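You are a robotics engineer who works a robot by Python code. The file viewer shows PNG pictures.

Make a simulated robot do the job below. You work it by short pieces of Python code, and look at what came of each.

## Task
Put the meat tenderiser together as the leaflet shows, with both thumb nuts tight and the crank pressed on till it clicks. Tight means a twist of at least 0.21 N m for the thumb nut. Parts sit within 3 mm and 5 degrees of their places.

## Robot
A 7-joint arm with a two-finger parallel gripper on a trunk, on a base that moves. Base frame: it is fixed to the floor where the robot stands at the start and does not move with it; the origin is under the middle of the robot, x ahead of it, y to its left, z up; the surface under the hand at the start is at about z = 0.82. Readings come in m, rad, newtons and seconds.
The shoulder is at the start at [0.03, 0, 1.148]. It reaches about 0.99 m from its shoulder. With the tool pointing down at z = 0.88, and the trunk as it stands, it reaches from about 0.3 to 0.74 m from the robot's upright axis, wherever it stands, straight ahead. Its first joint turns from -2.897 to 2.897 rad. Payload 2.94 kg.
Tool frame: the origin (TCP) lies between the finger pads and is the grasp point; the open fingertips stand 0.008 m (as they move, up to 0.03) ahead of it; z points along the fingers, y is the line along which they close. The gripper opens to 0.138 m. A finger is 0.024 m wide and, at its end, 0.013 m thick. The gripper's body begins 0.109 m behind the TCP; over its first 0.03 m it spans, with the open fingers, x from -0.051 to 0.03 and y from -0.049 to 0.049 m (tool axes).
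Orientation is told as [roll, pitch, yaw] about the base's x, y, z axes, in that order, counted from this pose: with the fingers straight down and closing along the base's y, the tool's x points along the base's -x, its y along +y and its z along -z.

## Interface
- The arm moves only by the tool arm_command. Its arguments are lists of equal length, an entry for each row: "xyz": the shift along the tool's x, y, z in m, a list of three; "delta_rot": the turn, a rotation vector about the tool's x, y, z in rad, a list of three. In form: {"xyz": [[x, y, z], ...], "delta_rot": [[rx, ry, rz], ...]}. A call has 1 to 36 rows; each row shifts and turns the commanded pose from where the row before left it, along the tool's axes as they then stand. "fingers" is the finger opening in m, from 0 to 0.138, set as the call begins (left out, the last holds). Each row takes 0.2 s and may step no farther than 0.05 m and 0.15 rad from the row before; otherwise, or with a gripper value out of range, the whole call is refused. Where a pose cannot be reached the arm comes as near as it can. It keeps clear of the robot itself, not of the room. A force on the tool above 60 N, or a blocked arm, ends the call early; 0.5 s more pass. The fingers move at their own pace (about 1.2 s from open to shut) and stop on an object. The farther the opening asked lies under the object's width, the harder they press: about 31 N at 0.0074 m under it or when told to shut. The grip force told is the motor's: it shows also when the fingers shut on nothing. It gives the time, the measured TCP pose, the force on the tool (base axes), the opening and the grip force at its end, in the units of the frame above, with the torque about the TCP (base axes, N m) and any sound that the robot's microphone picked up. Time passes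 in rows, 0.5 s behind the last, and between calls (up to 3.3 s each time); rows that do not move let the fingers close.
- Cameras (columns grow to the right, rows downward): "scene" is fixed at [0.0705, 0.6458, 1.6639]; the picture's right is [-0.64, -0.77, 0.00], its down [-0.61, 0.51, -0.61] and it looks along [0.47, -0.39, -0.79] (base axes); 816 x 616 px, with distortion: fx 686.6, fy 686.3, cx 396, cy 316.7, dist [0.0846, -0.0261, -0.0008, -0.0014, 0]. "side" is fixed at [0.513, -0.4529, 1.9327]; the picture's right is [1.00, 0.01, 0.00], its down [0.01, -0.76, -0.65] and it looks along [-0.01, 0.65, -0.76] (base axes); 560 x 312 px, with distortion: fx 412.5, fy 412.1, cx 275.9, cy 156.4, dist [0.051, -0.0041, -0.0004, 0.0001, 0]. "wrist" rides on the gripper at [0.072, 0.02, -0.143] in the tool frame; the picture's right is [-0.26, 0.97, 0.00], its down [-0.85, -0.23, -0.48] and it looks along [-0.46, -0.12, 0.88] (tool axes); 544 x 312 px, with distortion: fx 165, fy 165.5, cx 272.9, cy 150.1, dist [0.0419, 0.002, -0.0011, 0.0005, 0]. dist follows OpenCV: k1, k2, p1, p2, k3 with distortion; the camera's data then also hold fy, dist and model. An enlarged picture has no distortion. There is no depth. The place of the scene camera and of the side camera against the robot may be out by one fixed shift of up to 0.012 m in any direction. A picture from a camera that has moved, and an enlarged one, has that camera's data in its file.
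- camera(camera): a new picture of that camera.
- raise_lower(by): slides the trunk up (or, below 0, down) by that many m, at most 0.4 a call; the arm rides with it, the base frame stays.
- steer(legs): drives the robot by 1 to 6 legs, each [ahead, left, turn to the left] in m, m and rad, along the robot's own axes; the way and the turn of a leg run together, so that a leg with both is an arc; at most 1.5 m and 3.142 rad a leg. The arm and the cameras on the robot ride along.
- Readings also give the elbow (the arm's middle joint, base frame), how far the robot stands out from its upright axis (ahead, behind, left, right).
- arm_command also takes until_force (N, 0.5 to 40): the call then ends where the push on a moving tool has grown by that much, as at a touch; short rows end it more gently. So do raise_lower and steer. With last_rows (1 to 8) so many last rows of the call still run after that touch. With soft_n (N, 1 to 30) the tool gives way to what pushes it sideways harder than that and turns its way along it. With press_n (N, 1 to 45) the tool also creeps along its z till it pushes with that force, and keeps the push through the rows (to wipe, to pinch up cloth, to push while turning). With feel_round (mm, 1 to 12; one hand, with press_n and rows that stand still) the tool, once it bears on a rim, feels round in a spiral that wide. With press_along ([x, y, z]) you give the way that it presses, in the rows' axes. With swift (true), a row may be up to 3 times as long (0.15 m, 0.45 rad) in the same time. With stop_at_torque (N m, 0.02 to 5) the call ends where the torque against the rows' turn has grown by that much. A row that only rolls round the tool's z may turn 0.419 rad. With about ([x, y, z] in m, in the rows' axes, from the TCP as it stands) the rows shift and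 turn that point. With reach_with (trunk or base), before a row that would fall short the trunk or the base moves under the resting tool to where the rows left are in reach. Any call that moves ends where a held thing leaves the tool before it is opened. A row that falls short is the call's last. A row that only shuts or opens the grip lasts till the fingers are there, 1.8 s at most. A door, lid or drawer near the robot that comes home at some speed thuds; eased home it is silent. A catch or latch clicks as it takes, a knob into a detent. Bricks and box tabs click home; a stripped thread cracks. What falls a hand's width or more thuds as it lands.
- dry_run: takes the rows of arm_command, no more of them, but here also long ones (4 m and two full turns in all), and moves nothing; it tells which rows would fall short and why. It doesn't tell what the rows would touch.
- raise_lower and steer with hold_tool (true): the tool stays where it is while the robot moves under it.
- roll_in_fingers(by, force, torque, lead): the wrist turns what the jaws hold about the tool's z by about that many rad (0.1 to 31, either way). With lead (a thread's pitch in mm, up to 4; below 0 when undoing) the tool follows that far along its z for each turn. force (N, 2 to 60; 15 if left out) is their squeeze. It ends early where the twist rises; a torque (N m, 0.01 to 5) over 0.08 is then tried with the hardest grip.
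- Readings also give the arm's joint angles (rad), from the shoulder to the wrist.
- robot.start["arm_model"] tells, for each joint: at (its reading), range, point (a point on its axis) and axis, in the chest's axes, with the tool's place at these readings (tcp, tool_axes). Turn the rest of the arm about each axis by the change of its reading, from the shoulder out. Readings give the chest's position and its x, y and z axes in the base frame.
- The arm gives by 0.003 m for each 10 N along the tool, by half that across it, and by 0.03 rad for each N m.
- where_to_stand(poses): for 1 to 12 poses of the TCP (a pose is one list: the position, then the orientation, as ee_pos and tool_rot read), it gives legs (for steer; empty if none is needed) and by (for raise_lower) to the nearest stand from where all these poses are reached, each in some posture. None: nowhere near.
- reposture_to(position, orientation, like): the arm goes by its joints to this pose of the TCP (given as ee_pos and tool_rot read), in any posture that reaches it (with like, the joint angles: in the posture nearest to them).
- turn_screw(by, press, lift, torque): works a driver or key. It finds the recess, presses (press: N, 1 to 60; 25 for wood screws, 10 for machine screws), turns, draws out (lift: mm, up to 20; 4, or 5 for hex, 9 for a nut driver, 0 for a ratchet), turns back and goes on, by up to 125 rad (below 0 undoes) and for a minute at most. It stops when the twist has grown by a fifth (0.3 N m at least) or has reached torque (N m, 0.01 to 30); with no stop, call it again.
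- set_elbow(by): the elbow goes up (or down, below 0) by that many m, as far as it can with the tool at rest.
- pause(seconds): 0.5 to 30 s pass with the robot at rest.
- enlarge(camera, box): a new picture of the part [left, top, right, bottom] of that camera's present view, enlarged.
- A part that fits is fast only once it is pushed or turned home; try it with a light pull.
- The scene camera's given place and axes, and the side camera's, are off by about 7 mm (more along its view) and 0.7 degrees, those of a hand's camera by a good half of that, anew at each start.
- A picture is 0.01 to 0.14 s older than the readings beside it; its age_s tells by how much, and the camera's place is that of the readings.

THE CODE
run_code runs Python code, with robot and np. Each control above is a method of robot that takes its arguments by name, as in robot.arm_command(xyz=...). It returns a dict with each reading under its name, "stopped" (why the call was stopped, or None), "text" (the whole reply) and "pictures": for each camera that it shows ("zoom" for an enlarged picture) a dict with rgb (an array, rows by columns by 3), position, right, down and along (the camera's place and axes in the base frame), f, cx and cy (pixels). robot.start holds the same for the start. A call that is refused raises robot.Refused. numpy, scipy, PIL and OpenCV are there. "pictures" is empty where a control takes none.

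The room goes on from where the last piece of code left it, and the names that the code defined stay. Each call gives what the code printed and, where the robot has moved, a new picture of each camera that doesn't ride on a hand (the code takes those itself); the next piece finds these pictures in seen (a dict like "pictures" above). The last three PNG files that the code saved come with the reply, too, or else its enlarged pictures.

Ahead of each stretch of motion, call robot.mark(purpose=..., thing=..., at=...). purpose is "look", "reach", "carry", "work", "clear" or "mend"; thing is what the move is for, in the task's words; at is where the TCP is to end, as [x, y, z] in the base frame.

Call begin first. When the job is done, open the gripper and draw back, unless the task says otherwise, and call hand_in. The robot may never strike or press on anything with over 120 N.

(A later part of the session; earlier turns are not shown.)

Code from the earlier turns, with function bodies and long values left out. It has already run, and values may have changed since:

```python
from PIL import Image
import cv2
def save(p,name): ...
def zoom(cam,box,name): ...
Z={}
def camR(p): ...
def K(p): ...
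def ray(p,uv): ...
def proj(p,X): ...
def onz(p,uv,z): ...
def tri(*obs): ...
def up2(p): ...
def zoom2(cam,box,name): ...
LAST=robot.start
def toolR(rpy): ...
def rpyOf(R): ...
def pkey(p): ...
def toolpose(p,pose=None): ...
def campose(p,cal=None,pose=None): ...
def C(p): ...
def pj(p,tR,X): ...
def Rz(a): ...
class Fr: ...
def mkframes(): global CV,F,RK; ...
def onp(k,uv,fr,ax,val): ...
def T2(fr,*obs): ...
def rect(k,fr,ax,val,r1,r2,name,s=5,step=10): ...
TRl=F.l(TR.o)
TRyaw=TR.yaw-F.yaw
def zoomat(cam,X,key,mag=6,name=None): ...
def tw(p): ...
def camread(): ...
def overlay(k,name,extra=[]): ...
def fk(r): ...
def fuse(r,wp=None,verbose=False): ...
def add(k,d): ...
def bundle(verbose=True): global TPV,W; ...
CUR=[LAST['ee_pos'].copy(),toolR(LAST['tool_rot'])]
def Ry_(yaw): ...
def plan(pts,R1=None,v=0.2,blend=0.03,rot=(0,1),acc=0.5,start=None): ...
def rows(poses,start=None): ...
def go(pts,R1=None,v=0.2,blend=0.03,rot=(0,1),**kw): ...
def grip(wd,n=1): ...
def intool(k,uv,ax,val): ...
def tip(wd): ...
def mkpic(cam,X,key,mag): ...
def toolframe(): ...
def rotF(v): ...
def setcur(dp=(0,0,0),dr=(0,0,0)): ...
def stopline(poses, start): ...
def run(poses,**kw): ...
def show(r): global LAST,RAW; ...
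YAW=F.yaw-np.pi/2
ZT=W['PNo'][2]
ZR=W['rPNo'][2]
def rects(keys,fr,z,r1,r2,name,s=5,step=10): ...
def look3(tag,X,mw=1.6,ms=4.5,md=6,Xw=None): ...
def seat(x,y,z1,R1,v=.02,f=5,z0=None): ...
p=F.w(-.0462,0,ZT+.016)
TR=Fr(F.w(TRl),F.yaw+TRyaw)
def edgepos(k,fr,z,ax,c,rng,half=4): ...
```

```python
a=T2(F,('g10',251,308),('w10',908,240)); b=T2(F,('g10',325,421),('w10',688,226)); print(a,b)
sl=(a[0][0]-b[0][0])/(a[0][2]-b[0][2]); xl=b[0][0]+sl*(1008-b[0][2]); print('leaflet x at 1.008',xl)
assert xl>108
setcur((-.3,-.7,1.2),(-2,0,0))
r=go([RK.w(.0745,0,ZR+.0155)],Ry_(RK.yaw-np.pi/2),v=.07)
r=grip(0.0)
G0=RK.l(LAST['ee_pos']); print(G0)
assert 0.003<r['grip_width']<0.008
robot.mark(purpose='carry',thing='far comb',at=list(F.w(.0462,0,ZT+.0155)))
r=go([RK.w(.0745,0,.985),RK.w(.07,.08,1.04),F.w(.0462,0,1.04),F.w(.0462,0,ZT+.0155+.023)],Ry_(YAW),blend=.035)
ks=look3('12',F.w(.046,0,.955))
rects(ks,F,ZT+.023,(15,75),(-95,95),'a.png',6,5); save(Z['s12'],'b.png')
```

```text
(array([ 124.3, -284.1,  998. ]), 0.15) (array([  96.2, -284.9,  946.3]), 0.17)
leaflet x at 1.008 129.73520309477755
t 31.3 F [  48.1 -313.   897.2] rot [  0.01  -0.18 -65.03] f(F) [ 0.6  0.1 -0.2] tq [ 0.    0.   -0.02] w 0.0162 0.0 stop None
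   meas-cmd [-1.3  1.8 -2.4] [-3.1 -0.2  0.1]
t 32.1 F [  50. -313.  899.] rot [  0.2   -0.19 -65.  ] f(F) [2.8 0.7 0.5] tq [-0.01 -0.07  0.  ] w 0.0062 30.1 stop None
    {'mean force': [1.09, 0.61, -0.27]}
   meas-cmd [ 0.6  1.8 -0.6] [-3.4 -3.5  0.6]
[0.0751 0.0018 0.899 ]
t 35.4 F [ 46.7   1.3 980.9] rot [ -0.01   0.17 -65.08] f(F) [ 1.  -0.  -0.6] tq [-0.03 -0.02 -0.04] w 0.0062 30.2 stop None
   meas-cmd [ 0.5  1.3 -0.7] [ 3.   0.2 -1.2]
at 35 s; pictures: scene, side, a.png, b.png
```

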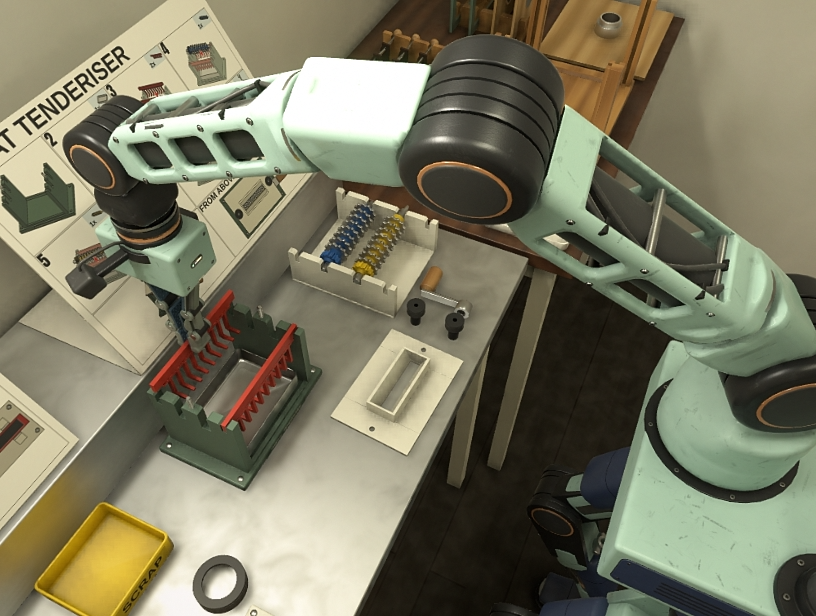

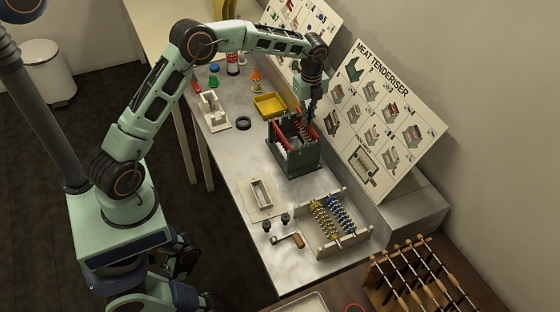

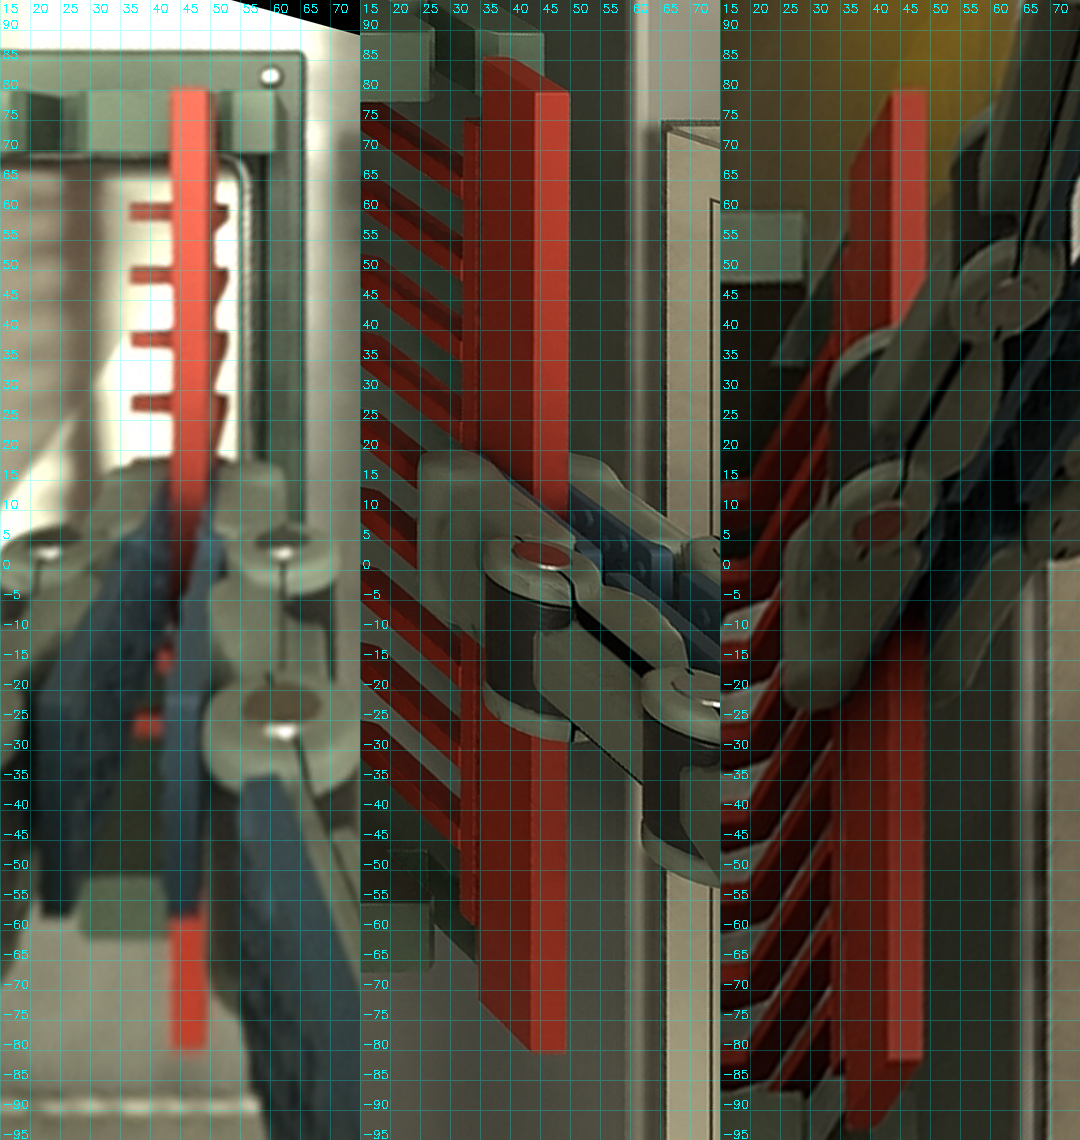

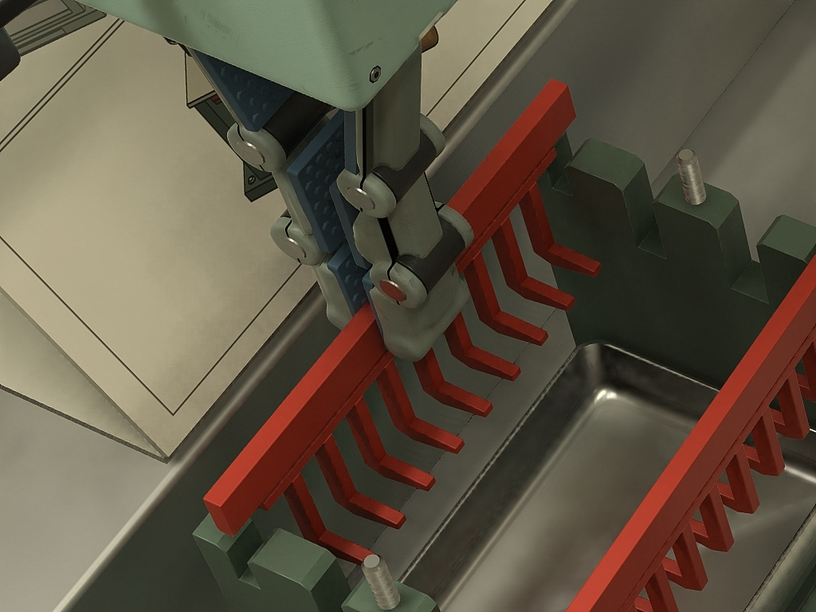

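```python
setcur((0,.8,-.5))
r=seat(.0462,.001,ZT+.0155-.007,Ry_(YAW),f=15)
print(RAW['text'][-400:])
ks=look3('13',F.w(.046,0,.94))
rects(ks,F,ZT,(15,75),(-95,95),'a.png',6,5)
def ends(x,name,zr=(915,955),hw=20):
    zoomat('scene',F.w(x,.08,sum(zr)/2000),'ep',10); zoomat('side',F.w(x,-.08,sum(zr)/2000),'em',10); X=x*1000
    Image.fromarray(np.hstack([rect('em',F,1,-.0807,(X-hw,X+hw),zr,None,280/hw,5),rect('ep',F,1,.0807,(X-hw,X+hw),zr,None,280/hw,5)])).save(name)
ends(.045,'b.png')
```

```text
t 37.3 F [ 45.6   0.9 958.2] rot [  0.29   0.09 -65.03] f(F) [ 0.7 -0.1 10.8] tq [-0.11 -0.02  0.02] w 0.0062 30.1 stop None
   meas-cmd [-0.6 -0.1  6.7] [ 1.6 -5.1 -0.3]
429, 0.846, -0.417, 1.283, 0.353, 1.08, 1.553]
elbow: [0.3302, 0.3719, 1.3632]
joints allow a turn about the tool's z of: [1.745, -5.236]
trunk travel left (down, up): [-0.369, 0.085]
robot x, y, heading: [0.1067, 0.1412, 0.445]
stands out: [0.672, 0.283, 0.289, 0.283]
chest position: [0.1039, 0.145, 1.1519]
chest axes: [[0.9027, 0.4302, 0.0009], [-0.4302, 0.9027, 0.0001], [-0.0007, -0.0004, 1.0]]
at 37 s; pictures: scene, side, a.png, b.png
```

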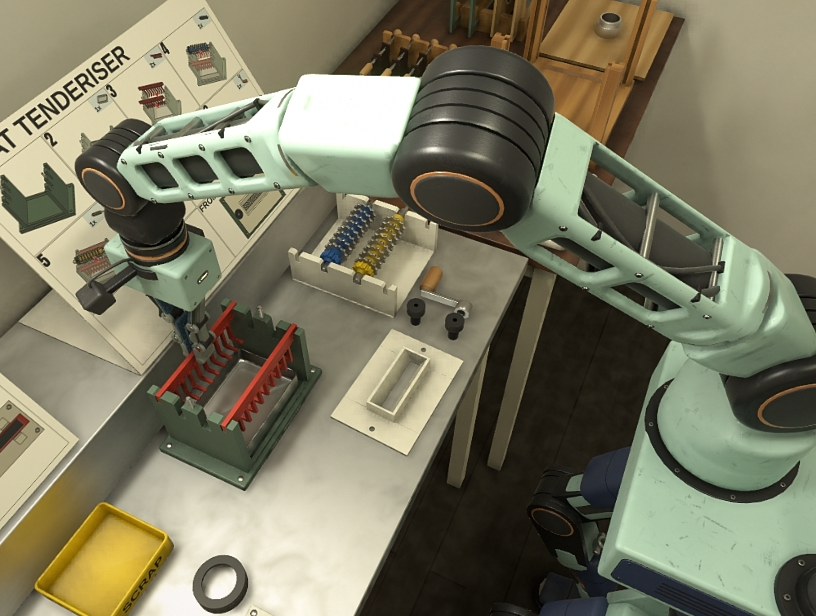

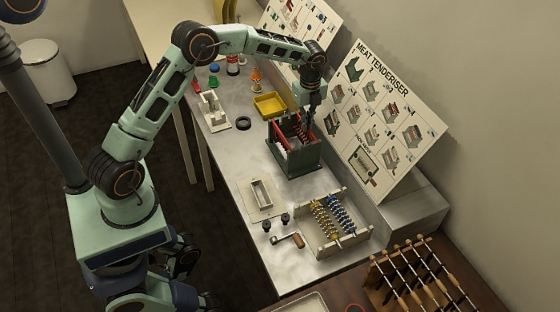

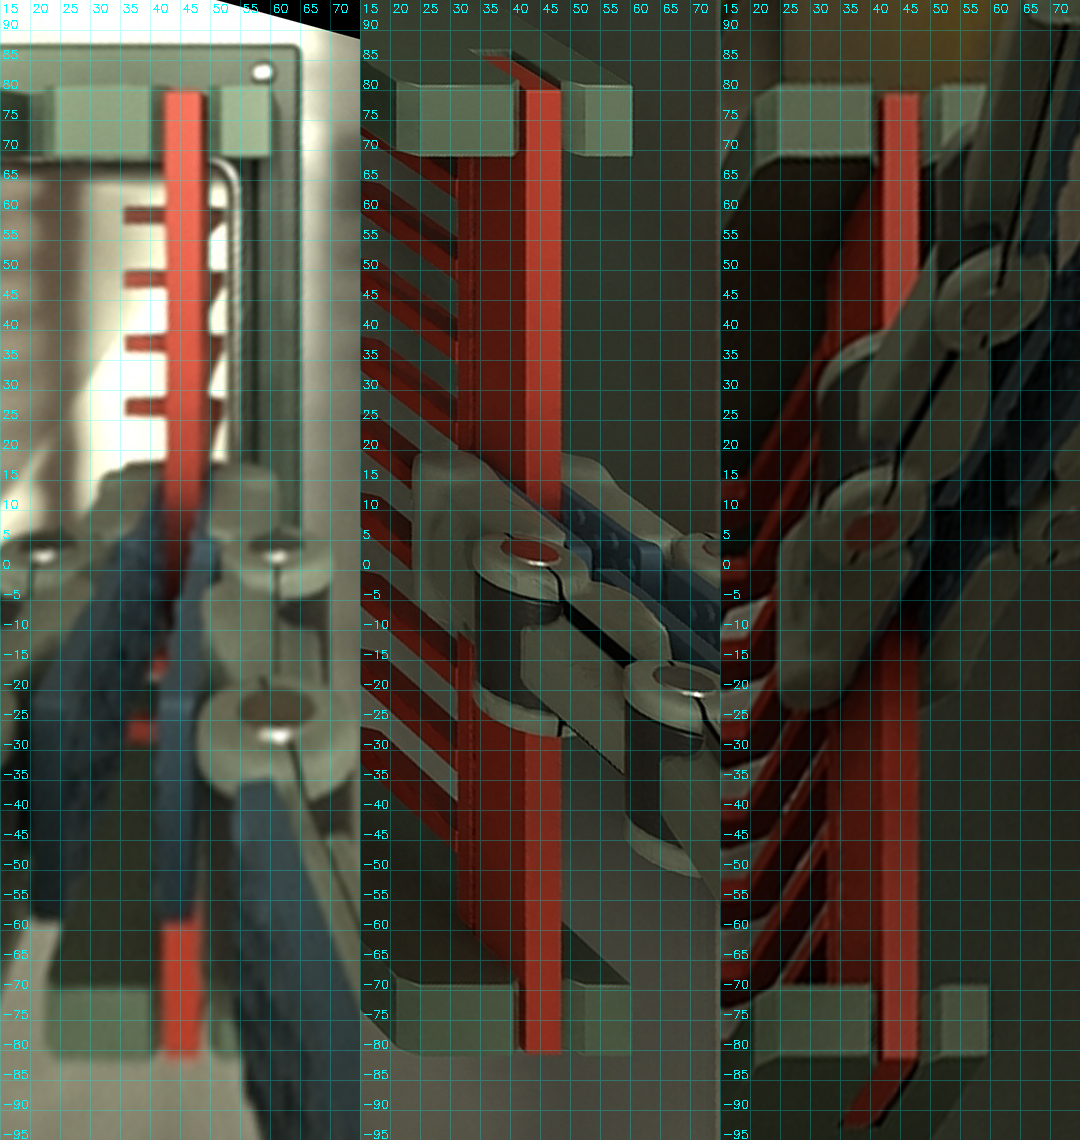

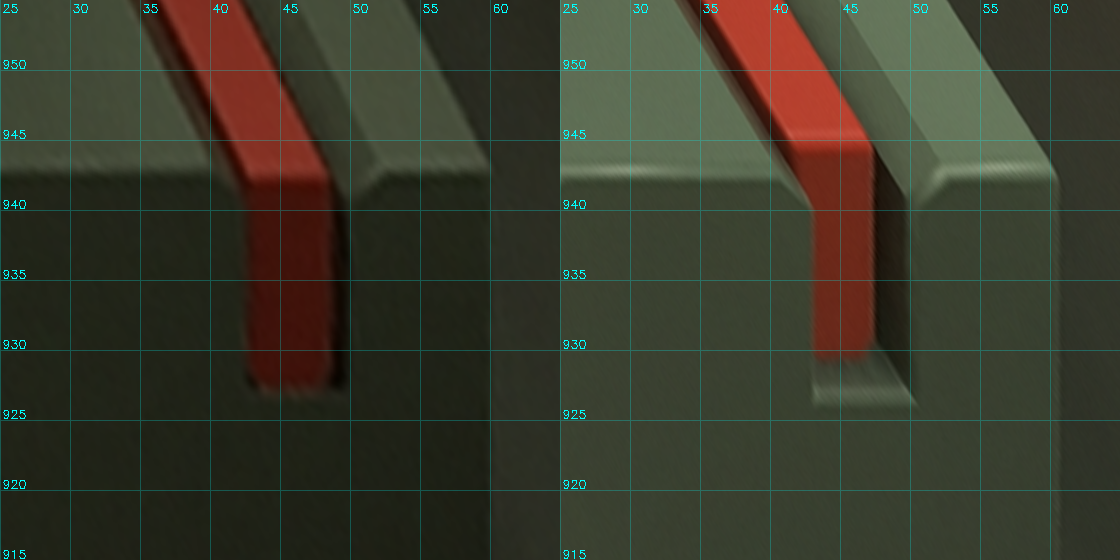

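```python
robot.mark(purpose='clear',thing='far comb',at=list(F.w(.046,0,.99)))
p=F.w(.0462,.001,ZT+.0145)
r=run([(p,CUR[1])]*2,fingers=.016)
robot.mark(purpose='mend',thing='near comb',at=list(F.w(-.0462,-.025,ZT+.0155)))
r=go([F.w(.046,0,.995),F.w(-.046,-.025,.995),F.w(-.046,-.025,ZT+.019)],blend=.022,v=.12)
r=grip(0.)
robot.mark(purpose='work',thing='near comb',at=list(F.w(-.0462,-.025,ZT+.0165)))
r=go([F.w(-.046,-.0245,ZT+.019-.009)],v=.015,until_force=15)
ends(-.045,'a.png'); ends(.045,'b.png')
```

```text
t 38.0 F [ 46.4   0.2 958. ] rot [ -0.09  -0.17 -65.02] f(F) [-0.1 -0.3 -0.2] tq [0.03 0.02 0.03] w 0.0161 0.1 stop None
   meas-cmd [ 0.2 -0.8  0.4] [-3.   1.5 -0.1]
t 40.0 F [-46.2 -25.4 962.8] rot [  0.03  -0.06 -65.03] f(F) [-0.1  0.4 -0.7] tq [ 0.03 -0.03 -0.02] w 0.0161 0.1 stop None
   meas-cmd [-0.2 -0.4  0.7] [-1.  -0.5 -0.2]
t 40.8 F [-46.3 -25.3 962.4] rot [  0.04  -0.03 -65.06] f(F) [ 0.9  0.6 -0.3] tq [0.01 0.02 0.02] w 0.006 30.0 stop None
    {'mean force': [0.41, 0.23, 0.16]}
   meas-cmd [-0.3 -0.3  0.3] [-0.5 -0.6 -0.7]
t 42.2 F [-46.1 -25.2 962.2] rot [  0.07  -0.04 -65.03] f(F) [-0.1 -0.3  3.2] tq [ 0.   -0.01 -0.05] w 0.006 30.5 stop stopped in row 4: the force on the tool changed by as much as was asked; the commanded pose now lies on the row's line, as far along as the tool got
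   meas-cmd [-0.1 -0.2 -0. ] [-0.7 -1.2 -0.2]
at 42 s; pictures: scene, side, a.png, b.png
```

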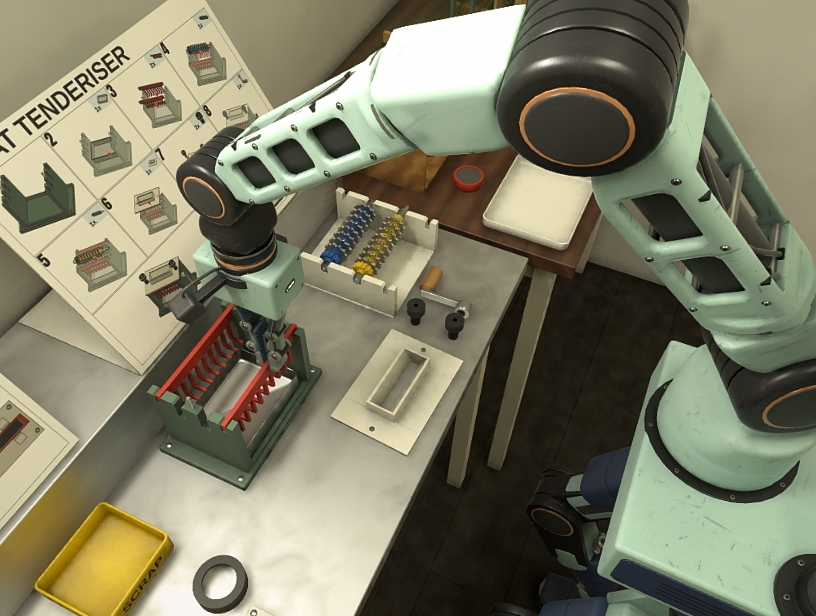

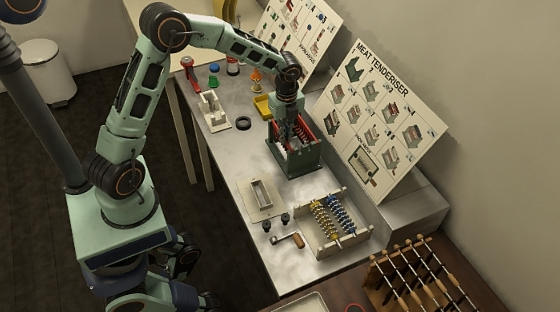

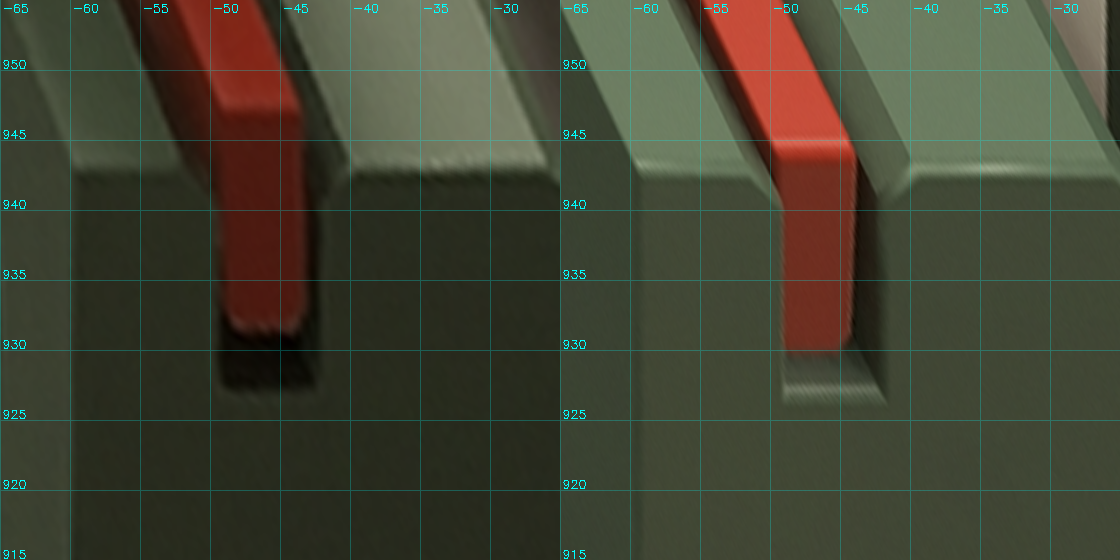

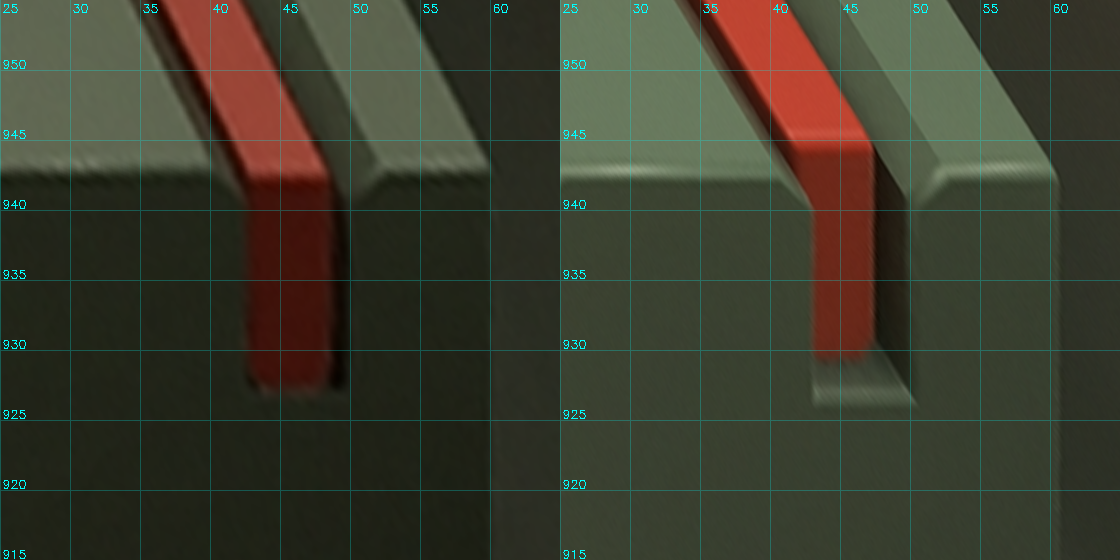

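```python
robot.mark(purpose='mend',thing='near comb',at=list(F.w(-.046,-.024,ZT+.0165)))
R1=CUR[1]; c=F.l(CUR[0]); print(c)
r=run([(F.w(-.046,c[1]+.0003,.9628),R1),(F.w(-.046,c[1]+.0012,.9628),R1),(F.w(-.046,c[1]+.002,.9626),R1),(F.w(-.046,c[1]+.002,.9615),R1),(F.w(-.046,c[1]+.002,.959),R1),(F.w(-.046,c[1]+.0016,.9565),R1),(F.w(-.046,c[1]+.0012,.9545),R1)])
ends(-.045,'a.png')
```

```text
[-0.046  -0.025   0.9622]
t 43.8 F [-46.6 -24.7 960.5] rot [  0.23   0.48 -65.1 ] f(F) [ 0.4 -4.5 13. ] tq [0.19 0.03 0.01] w 0.006 30.1 stop None
   meas-cmd [-0.6 -0.9  6. ] [ 8.3 -4.1 -1.6]
at 44 s; pictures: scene, side, a.png
```

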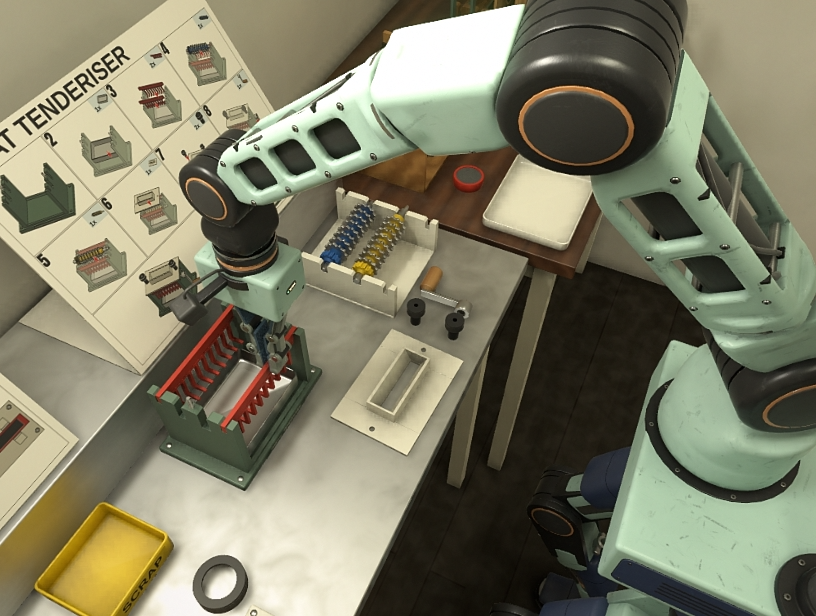

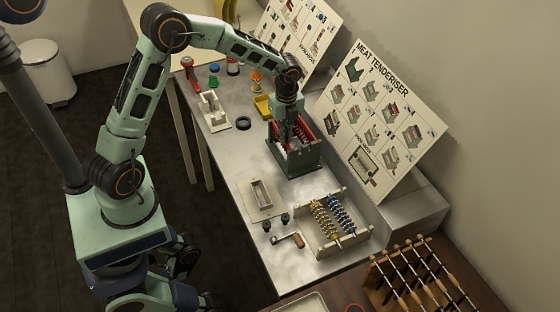

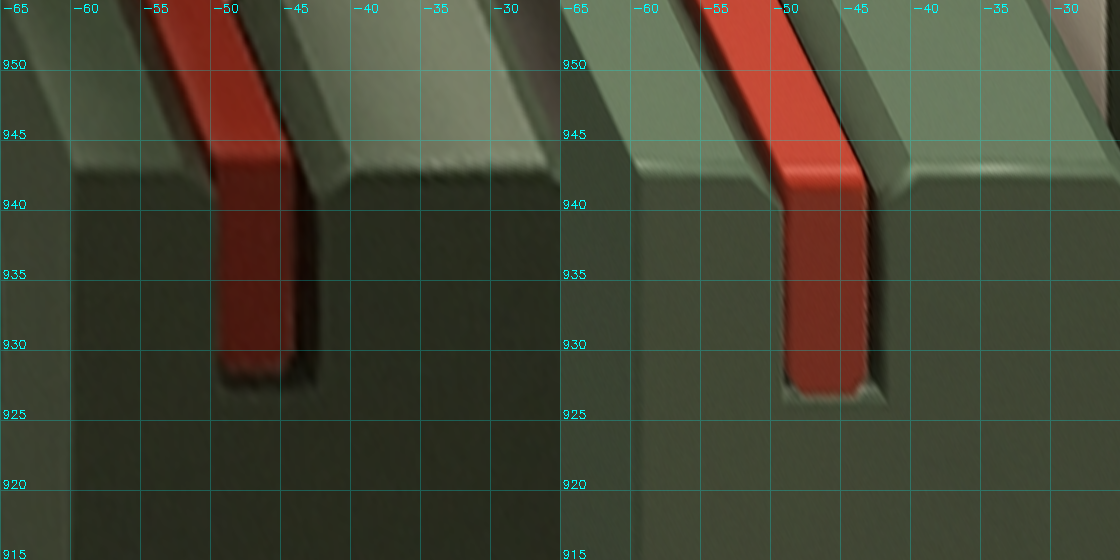

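```python
zoomat('scene',RK.w(0,0,.875),'r14',5); zoomat('side',RK.w(0,-.03,.875),'d14',6.5)
a=rect('r14',RK,1,.0505,(-55,55),(848,900),None,10,5); b=rect('r14',RK,1,.0435,(-55,55),(848,900),None,10,5)
Image.fromarray(np.vstack([np.hstack([a[:,:550],b[:,550:]]),rect('r14',RK,1,.0655,(-55,55),(848,900),None,10,5)])).save('a.png')
a=rect('d14',RK,1,-.0505,(-55,55),(848,900),None,10,5); b=rect('d14',RK,1,-.0575,(-55,55),(848,900),None,10,5)
Image.fromarray(np.vstack([np.hstack([a[:,:550],b[:,550:]]),rect('r14',RK,1,.0822,(-55,55),(848,900),None,10,5)])).save('b.png')
```

```text
at 44 s; pictures: a.png, b.png
```

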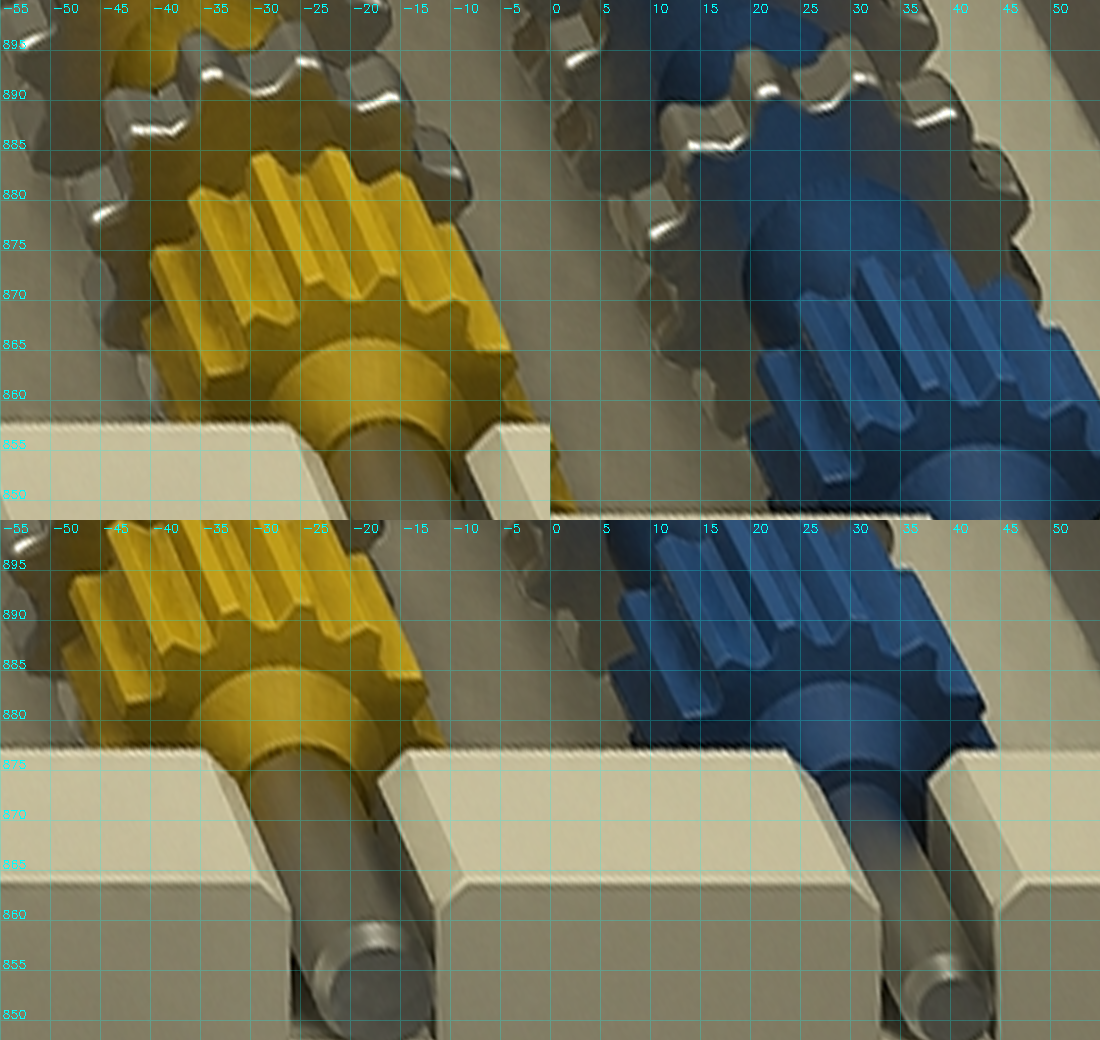

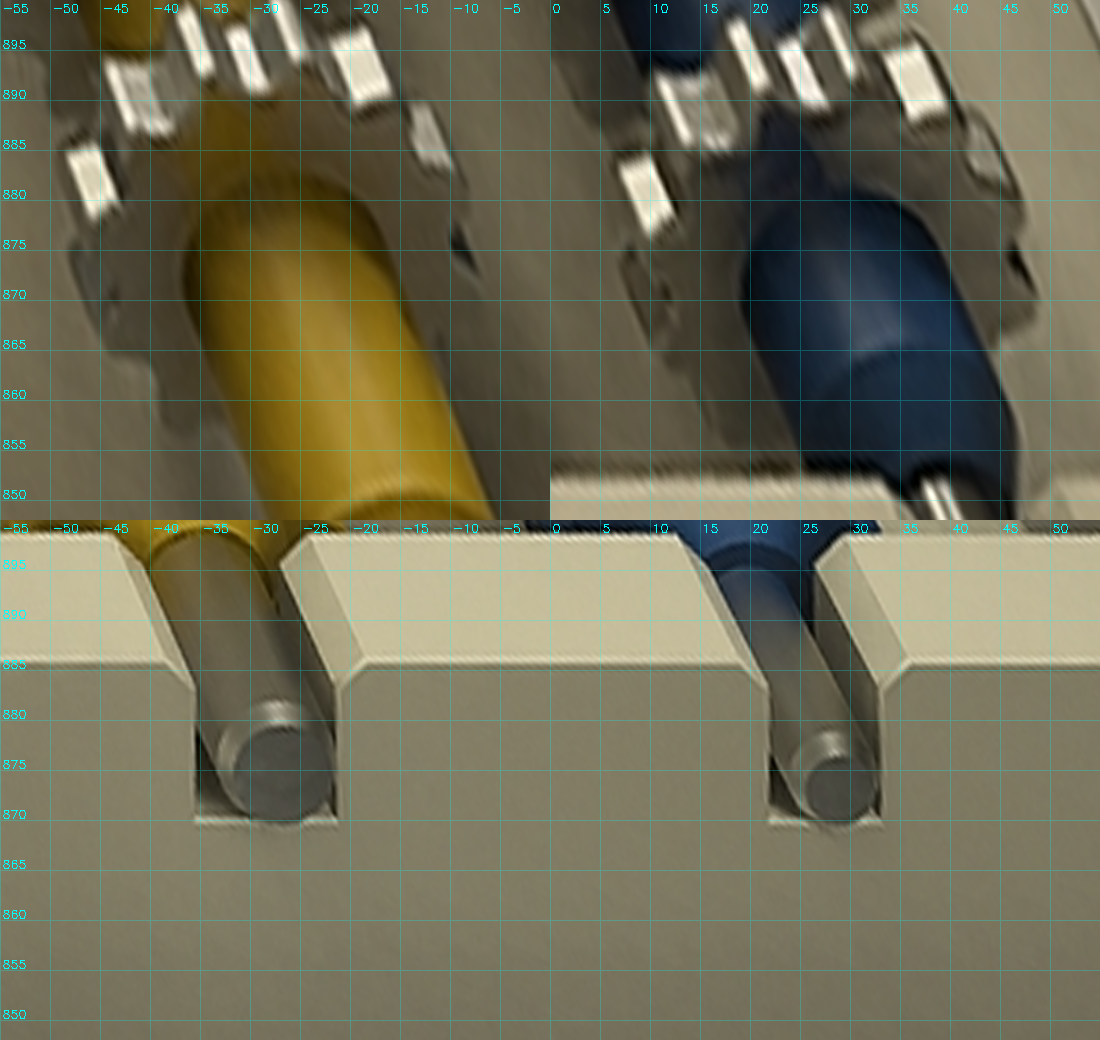

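```python
robot.mark(purpose='clear',thing='near comb',at=list(F.w(-.046,-.025,1.0)))
p=F.w(-.0462,-.0247,.9600)
r=run([(p,CUR[1])]*2,fingers=.016)
robot.mark(purpose='reach',thing='blue roller',at=list(RK.w(.029,.007,.8997)))
r=go([F.w(-.0462,-.025,1.02),RK.w(.029,.007,1.0),RK.w(.029,.007,.917)],Ry_(RK.yaw-np.pi/2),blend=.035,fingers=.044)
ks=look3('15',RK.w(.029,.007,.89),ms=8,md=9)
def sect(keys,fr,ys,r1,r2,name,s=8,step=5): Image.fromarray(np.hstack([rect(k,fr,1,y,r1,r2,None,s,step) for k,y in zip(keys,ys)])).save(name)
y=RK.l(LAST['ee_pos'])[1]; print(RK.l(LAST['ee_pos']))
sect(ks[1:],RK,[y+.012,y-.012],(-20,75),(860,935),'a.png'); overlay('w15','b.png')
```

```text
t 44.8 F [-45.6 -25.5 958.7] rot [ -0.19   0.2  -65.05] f(F) [-0.2 -0.1 -0.1] tq [ 0.01 -0.03  0.02] w 0.016 0.1 stop None
   meas-cmd [ 0.6 -0.8 -1.3] [ 3.4  3.3 -0.6]
t 47.9 F [   3.3 -309.7  913.8] rot [ -0.03   0.2  -65.11] f(F) [ 1.   0.4 -0.2] tq [-0.01  0.02 -0.03] w 0.0442 0.0 stop None
   meas-cmd [-0.6 -1.8 -3.2] [ 3.5  0.6 -1.3]
[0.0284 0.0052 0.9138]
at 48 s; pictures: scene, side, a.png, b.png
```

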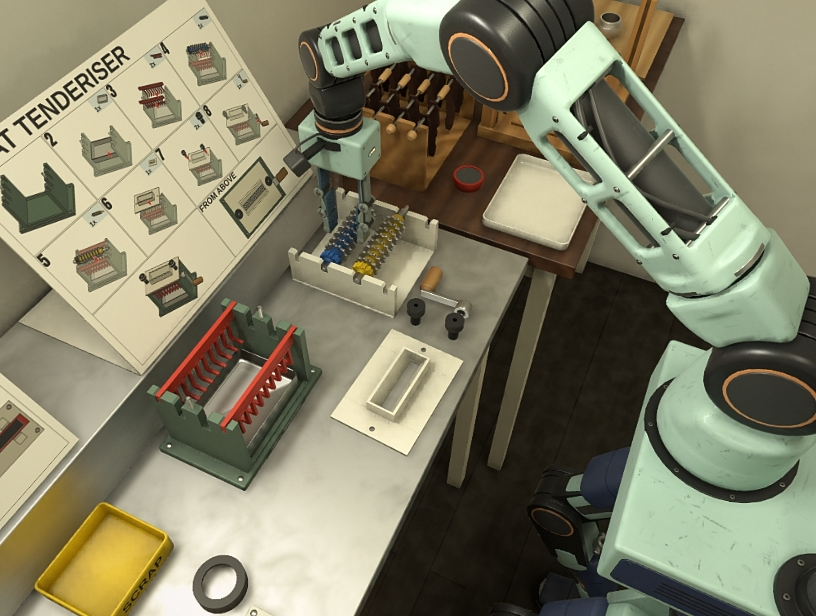

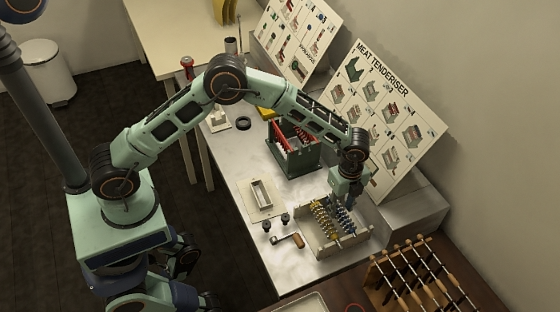

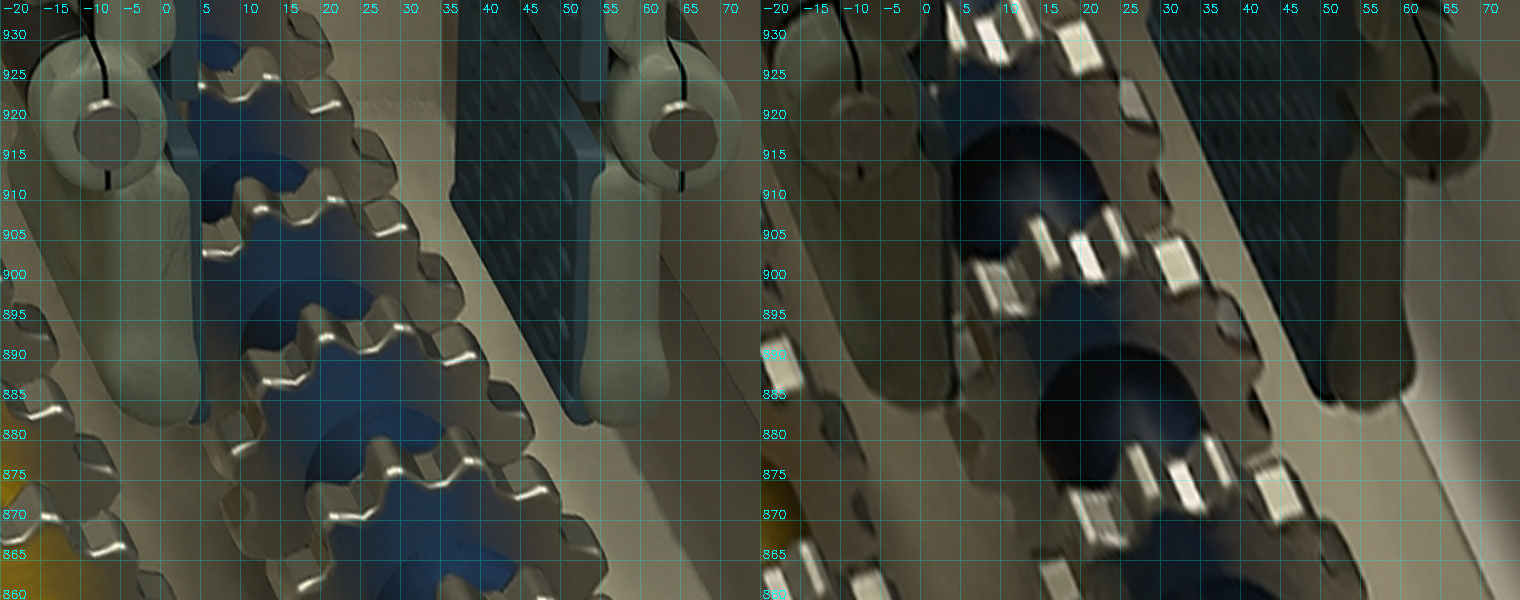

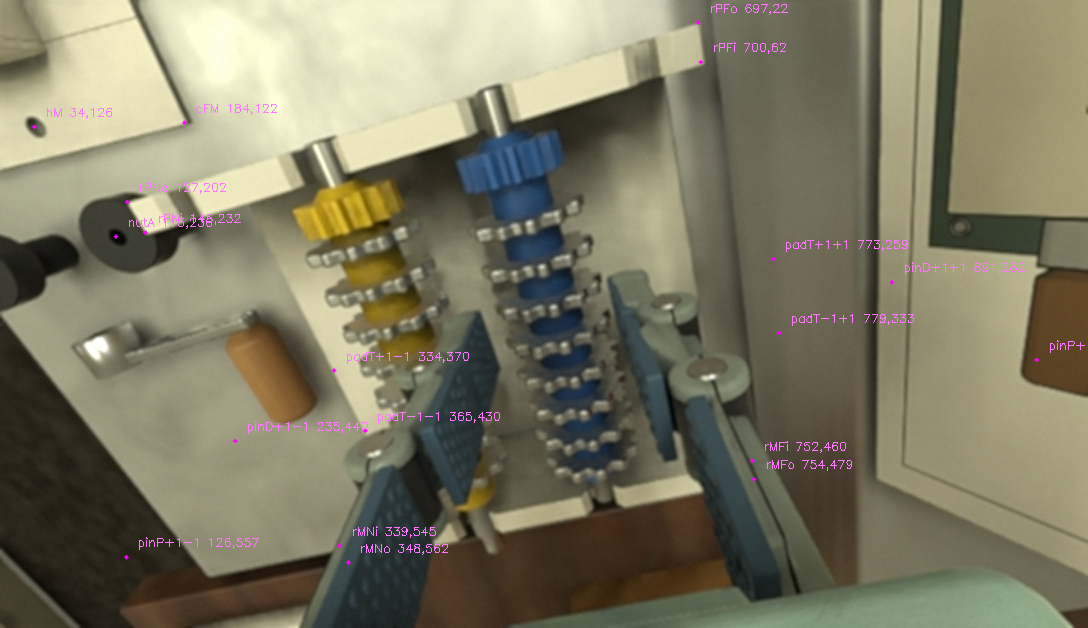

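```python
setcur((-.9,-1.2,-3.3),(2,0,0))
R1=Ry_(RK.yaw-np.pi/2)
r=run([(RK.w(.029,.007,z),R1) for z in (.9125,.908,.9025,.8995)])
ks=look3('16',RK.w(.029,.007,.88),ms=8,md=9); y=RK.l(LAST['ee_pos'])[1]
sect(ks[1:],RK,[y+.012,y-.012],(-20,75),(850,925),'a.png')
assert abs(LAST['ee_pos'][2]-.8995)<.002 and abs(r['wrist_force'][2])<3
r=grip(.028)
ks=look3('16',RK.w(.029,.007,.88),ms=8,md=9); y=RK.l(LAST['ee_pos'])[1]; print(RK.l(LAST['ee_pos']))
sect(ks[1:],RK,[y+.012,y-.012],(-20,75),(850,925),'b.png'); save(Z['w16'],'c.png')
```

```text
t 49.8 F [   5.  -308.6  900.5] rot [ -0.06   0.22 -65.05] f(F) [ 1.   0.1 -1. ] tq [0.02 0.02 0.  ] w 0.0442 0.1 stop None
   meas-cmd [ 1.1 -0.8  1. ] [ 3.9  1.  -0.3]
t 51.1 F [   4.6 -307.7  901. ] rot [ -0.11   0.23 -65.01] f(F) [ 0.2  0.1 -0.1] tq [-0.02  0.02  0.  ] w 0.0393 30.8 stop None
    {'mean force': [-0.56, -0.51, 0.15]}
   meas-cmd [0.7 0.1 1.5] [4.  2.  0.3]
[0.0297 0.0071 0.901 ]
at 51 s; pictures: scene, side, a.png, b.png, c.png
```

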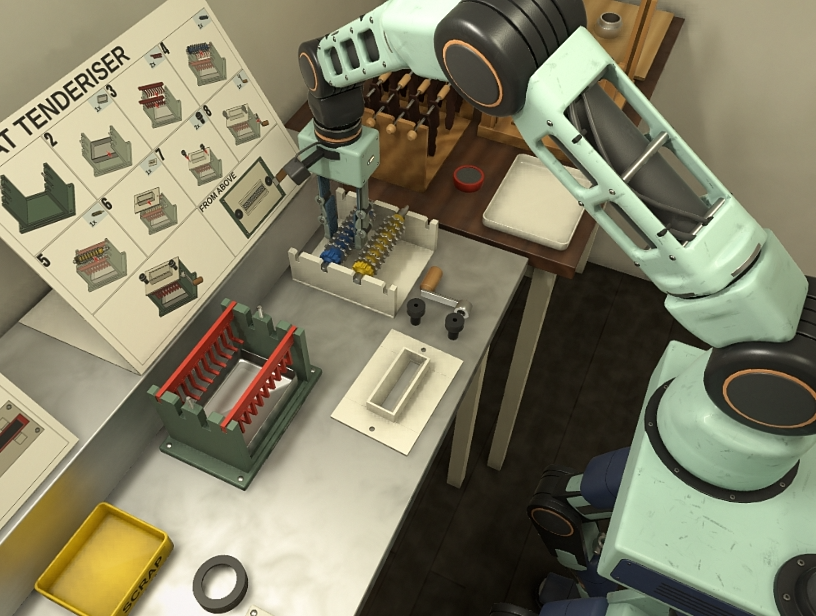

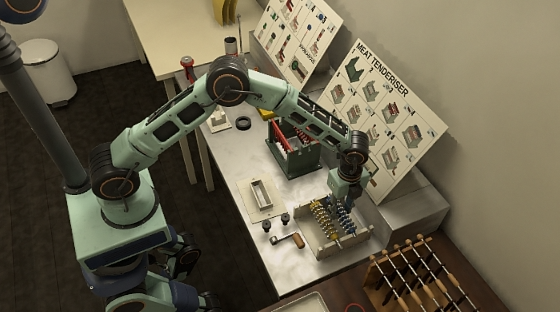

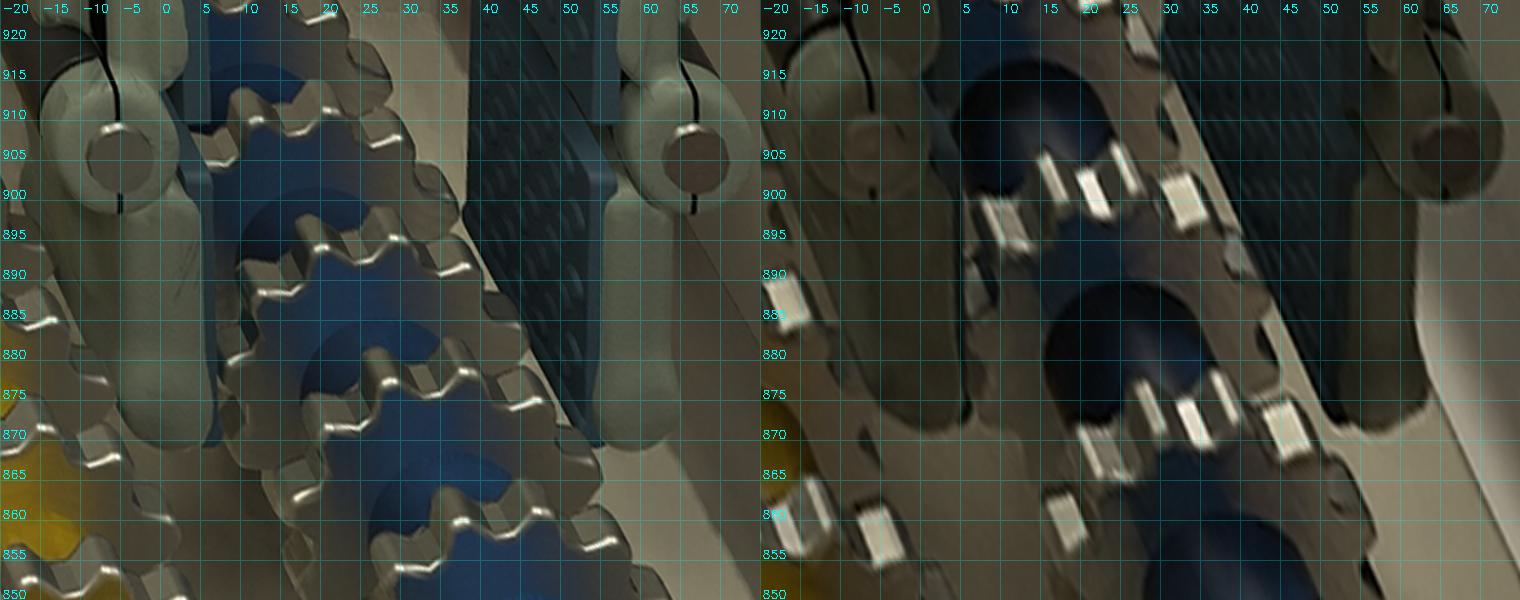

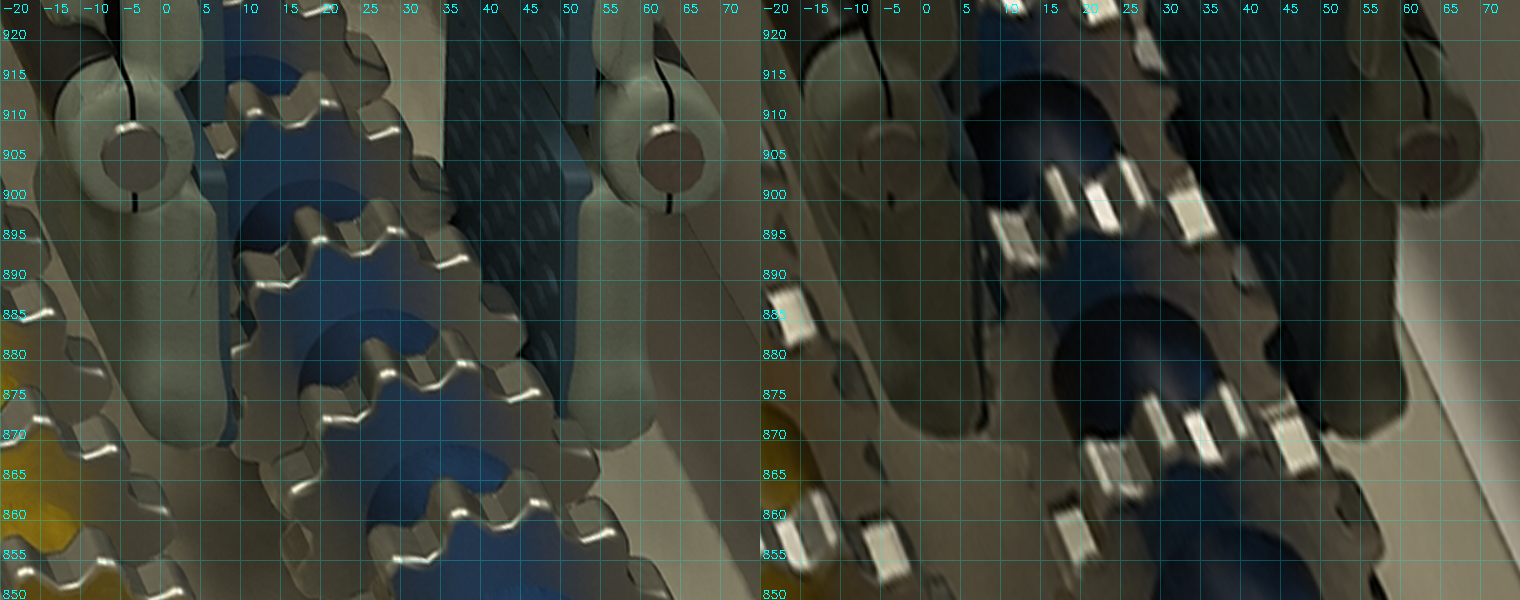

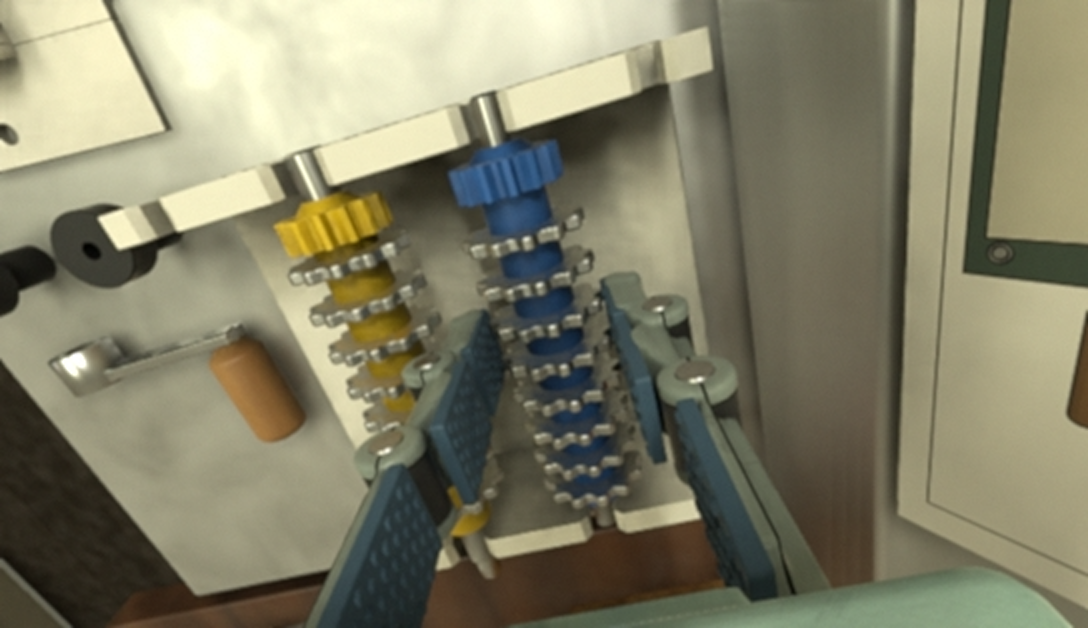

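```python
RB=rotF([0,-np.radians(28),0])@Ry_(YAW); AXB=np.array([-.007,0,.0277])
def tcpFor(X,R,off): return np.array(X)-R@off
setcur((.4,0,.5),(2,0,0))
robot.mark(purpose='carry',thing='blue roller',at=list(tcpFor(F.w(.0172,0,ZT-.011),RB,AXB)))
ps=plan([RK.w(.029,.007,.96),RK.w(.029,.09,1.025),tcpFor(F.w(.0172,0,1.0),RB,AXB),tcpFor(F.w(.0172,0,ZT+.02),RB,AXB)],RB,v=.17,blend=.028,rot=(.12,.8))
print(robot.dry_run(**rows(ps))['text'])
r=run(ps)
ks=look3('17',F.w(.017,0,.96))
rects(ks,F,ZT+.02,(-15,55),(-95,95),'a.png',6,5); save(Z['s17'],'b.png')
print(F.l(tw(AXB)))
```

```text
every row is in reach
t 54.2 F [  4.8   6.7 987.8] rot [ 27.68   0.03 -65.11] f(F) [-0.2 -0.2 -4.4] tq [ 0.04  0.04 -0.02] w 0.0393 31.3 stop None
   meas-cmd [ 0.6 -0.3  0.3] [ 0.5  5.6 -1.6]
[ 0.0176 -0.0003  0.9633]
at 54 s; pictures: scene, side, a.png, b.png
```

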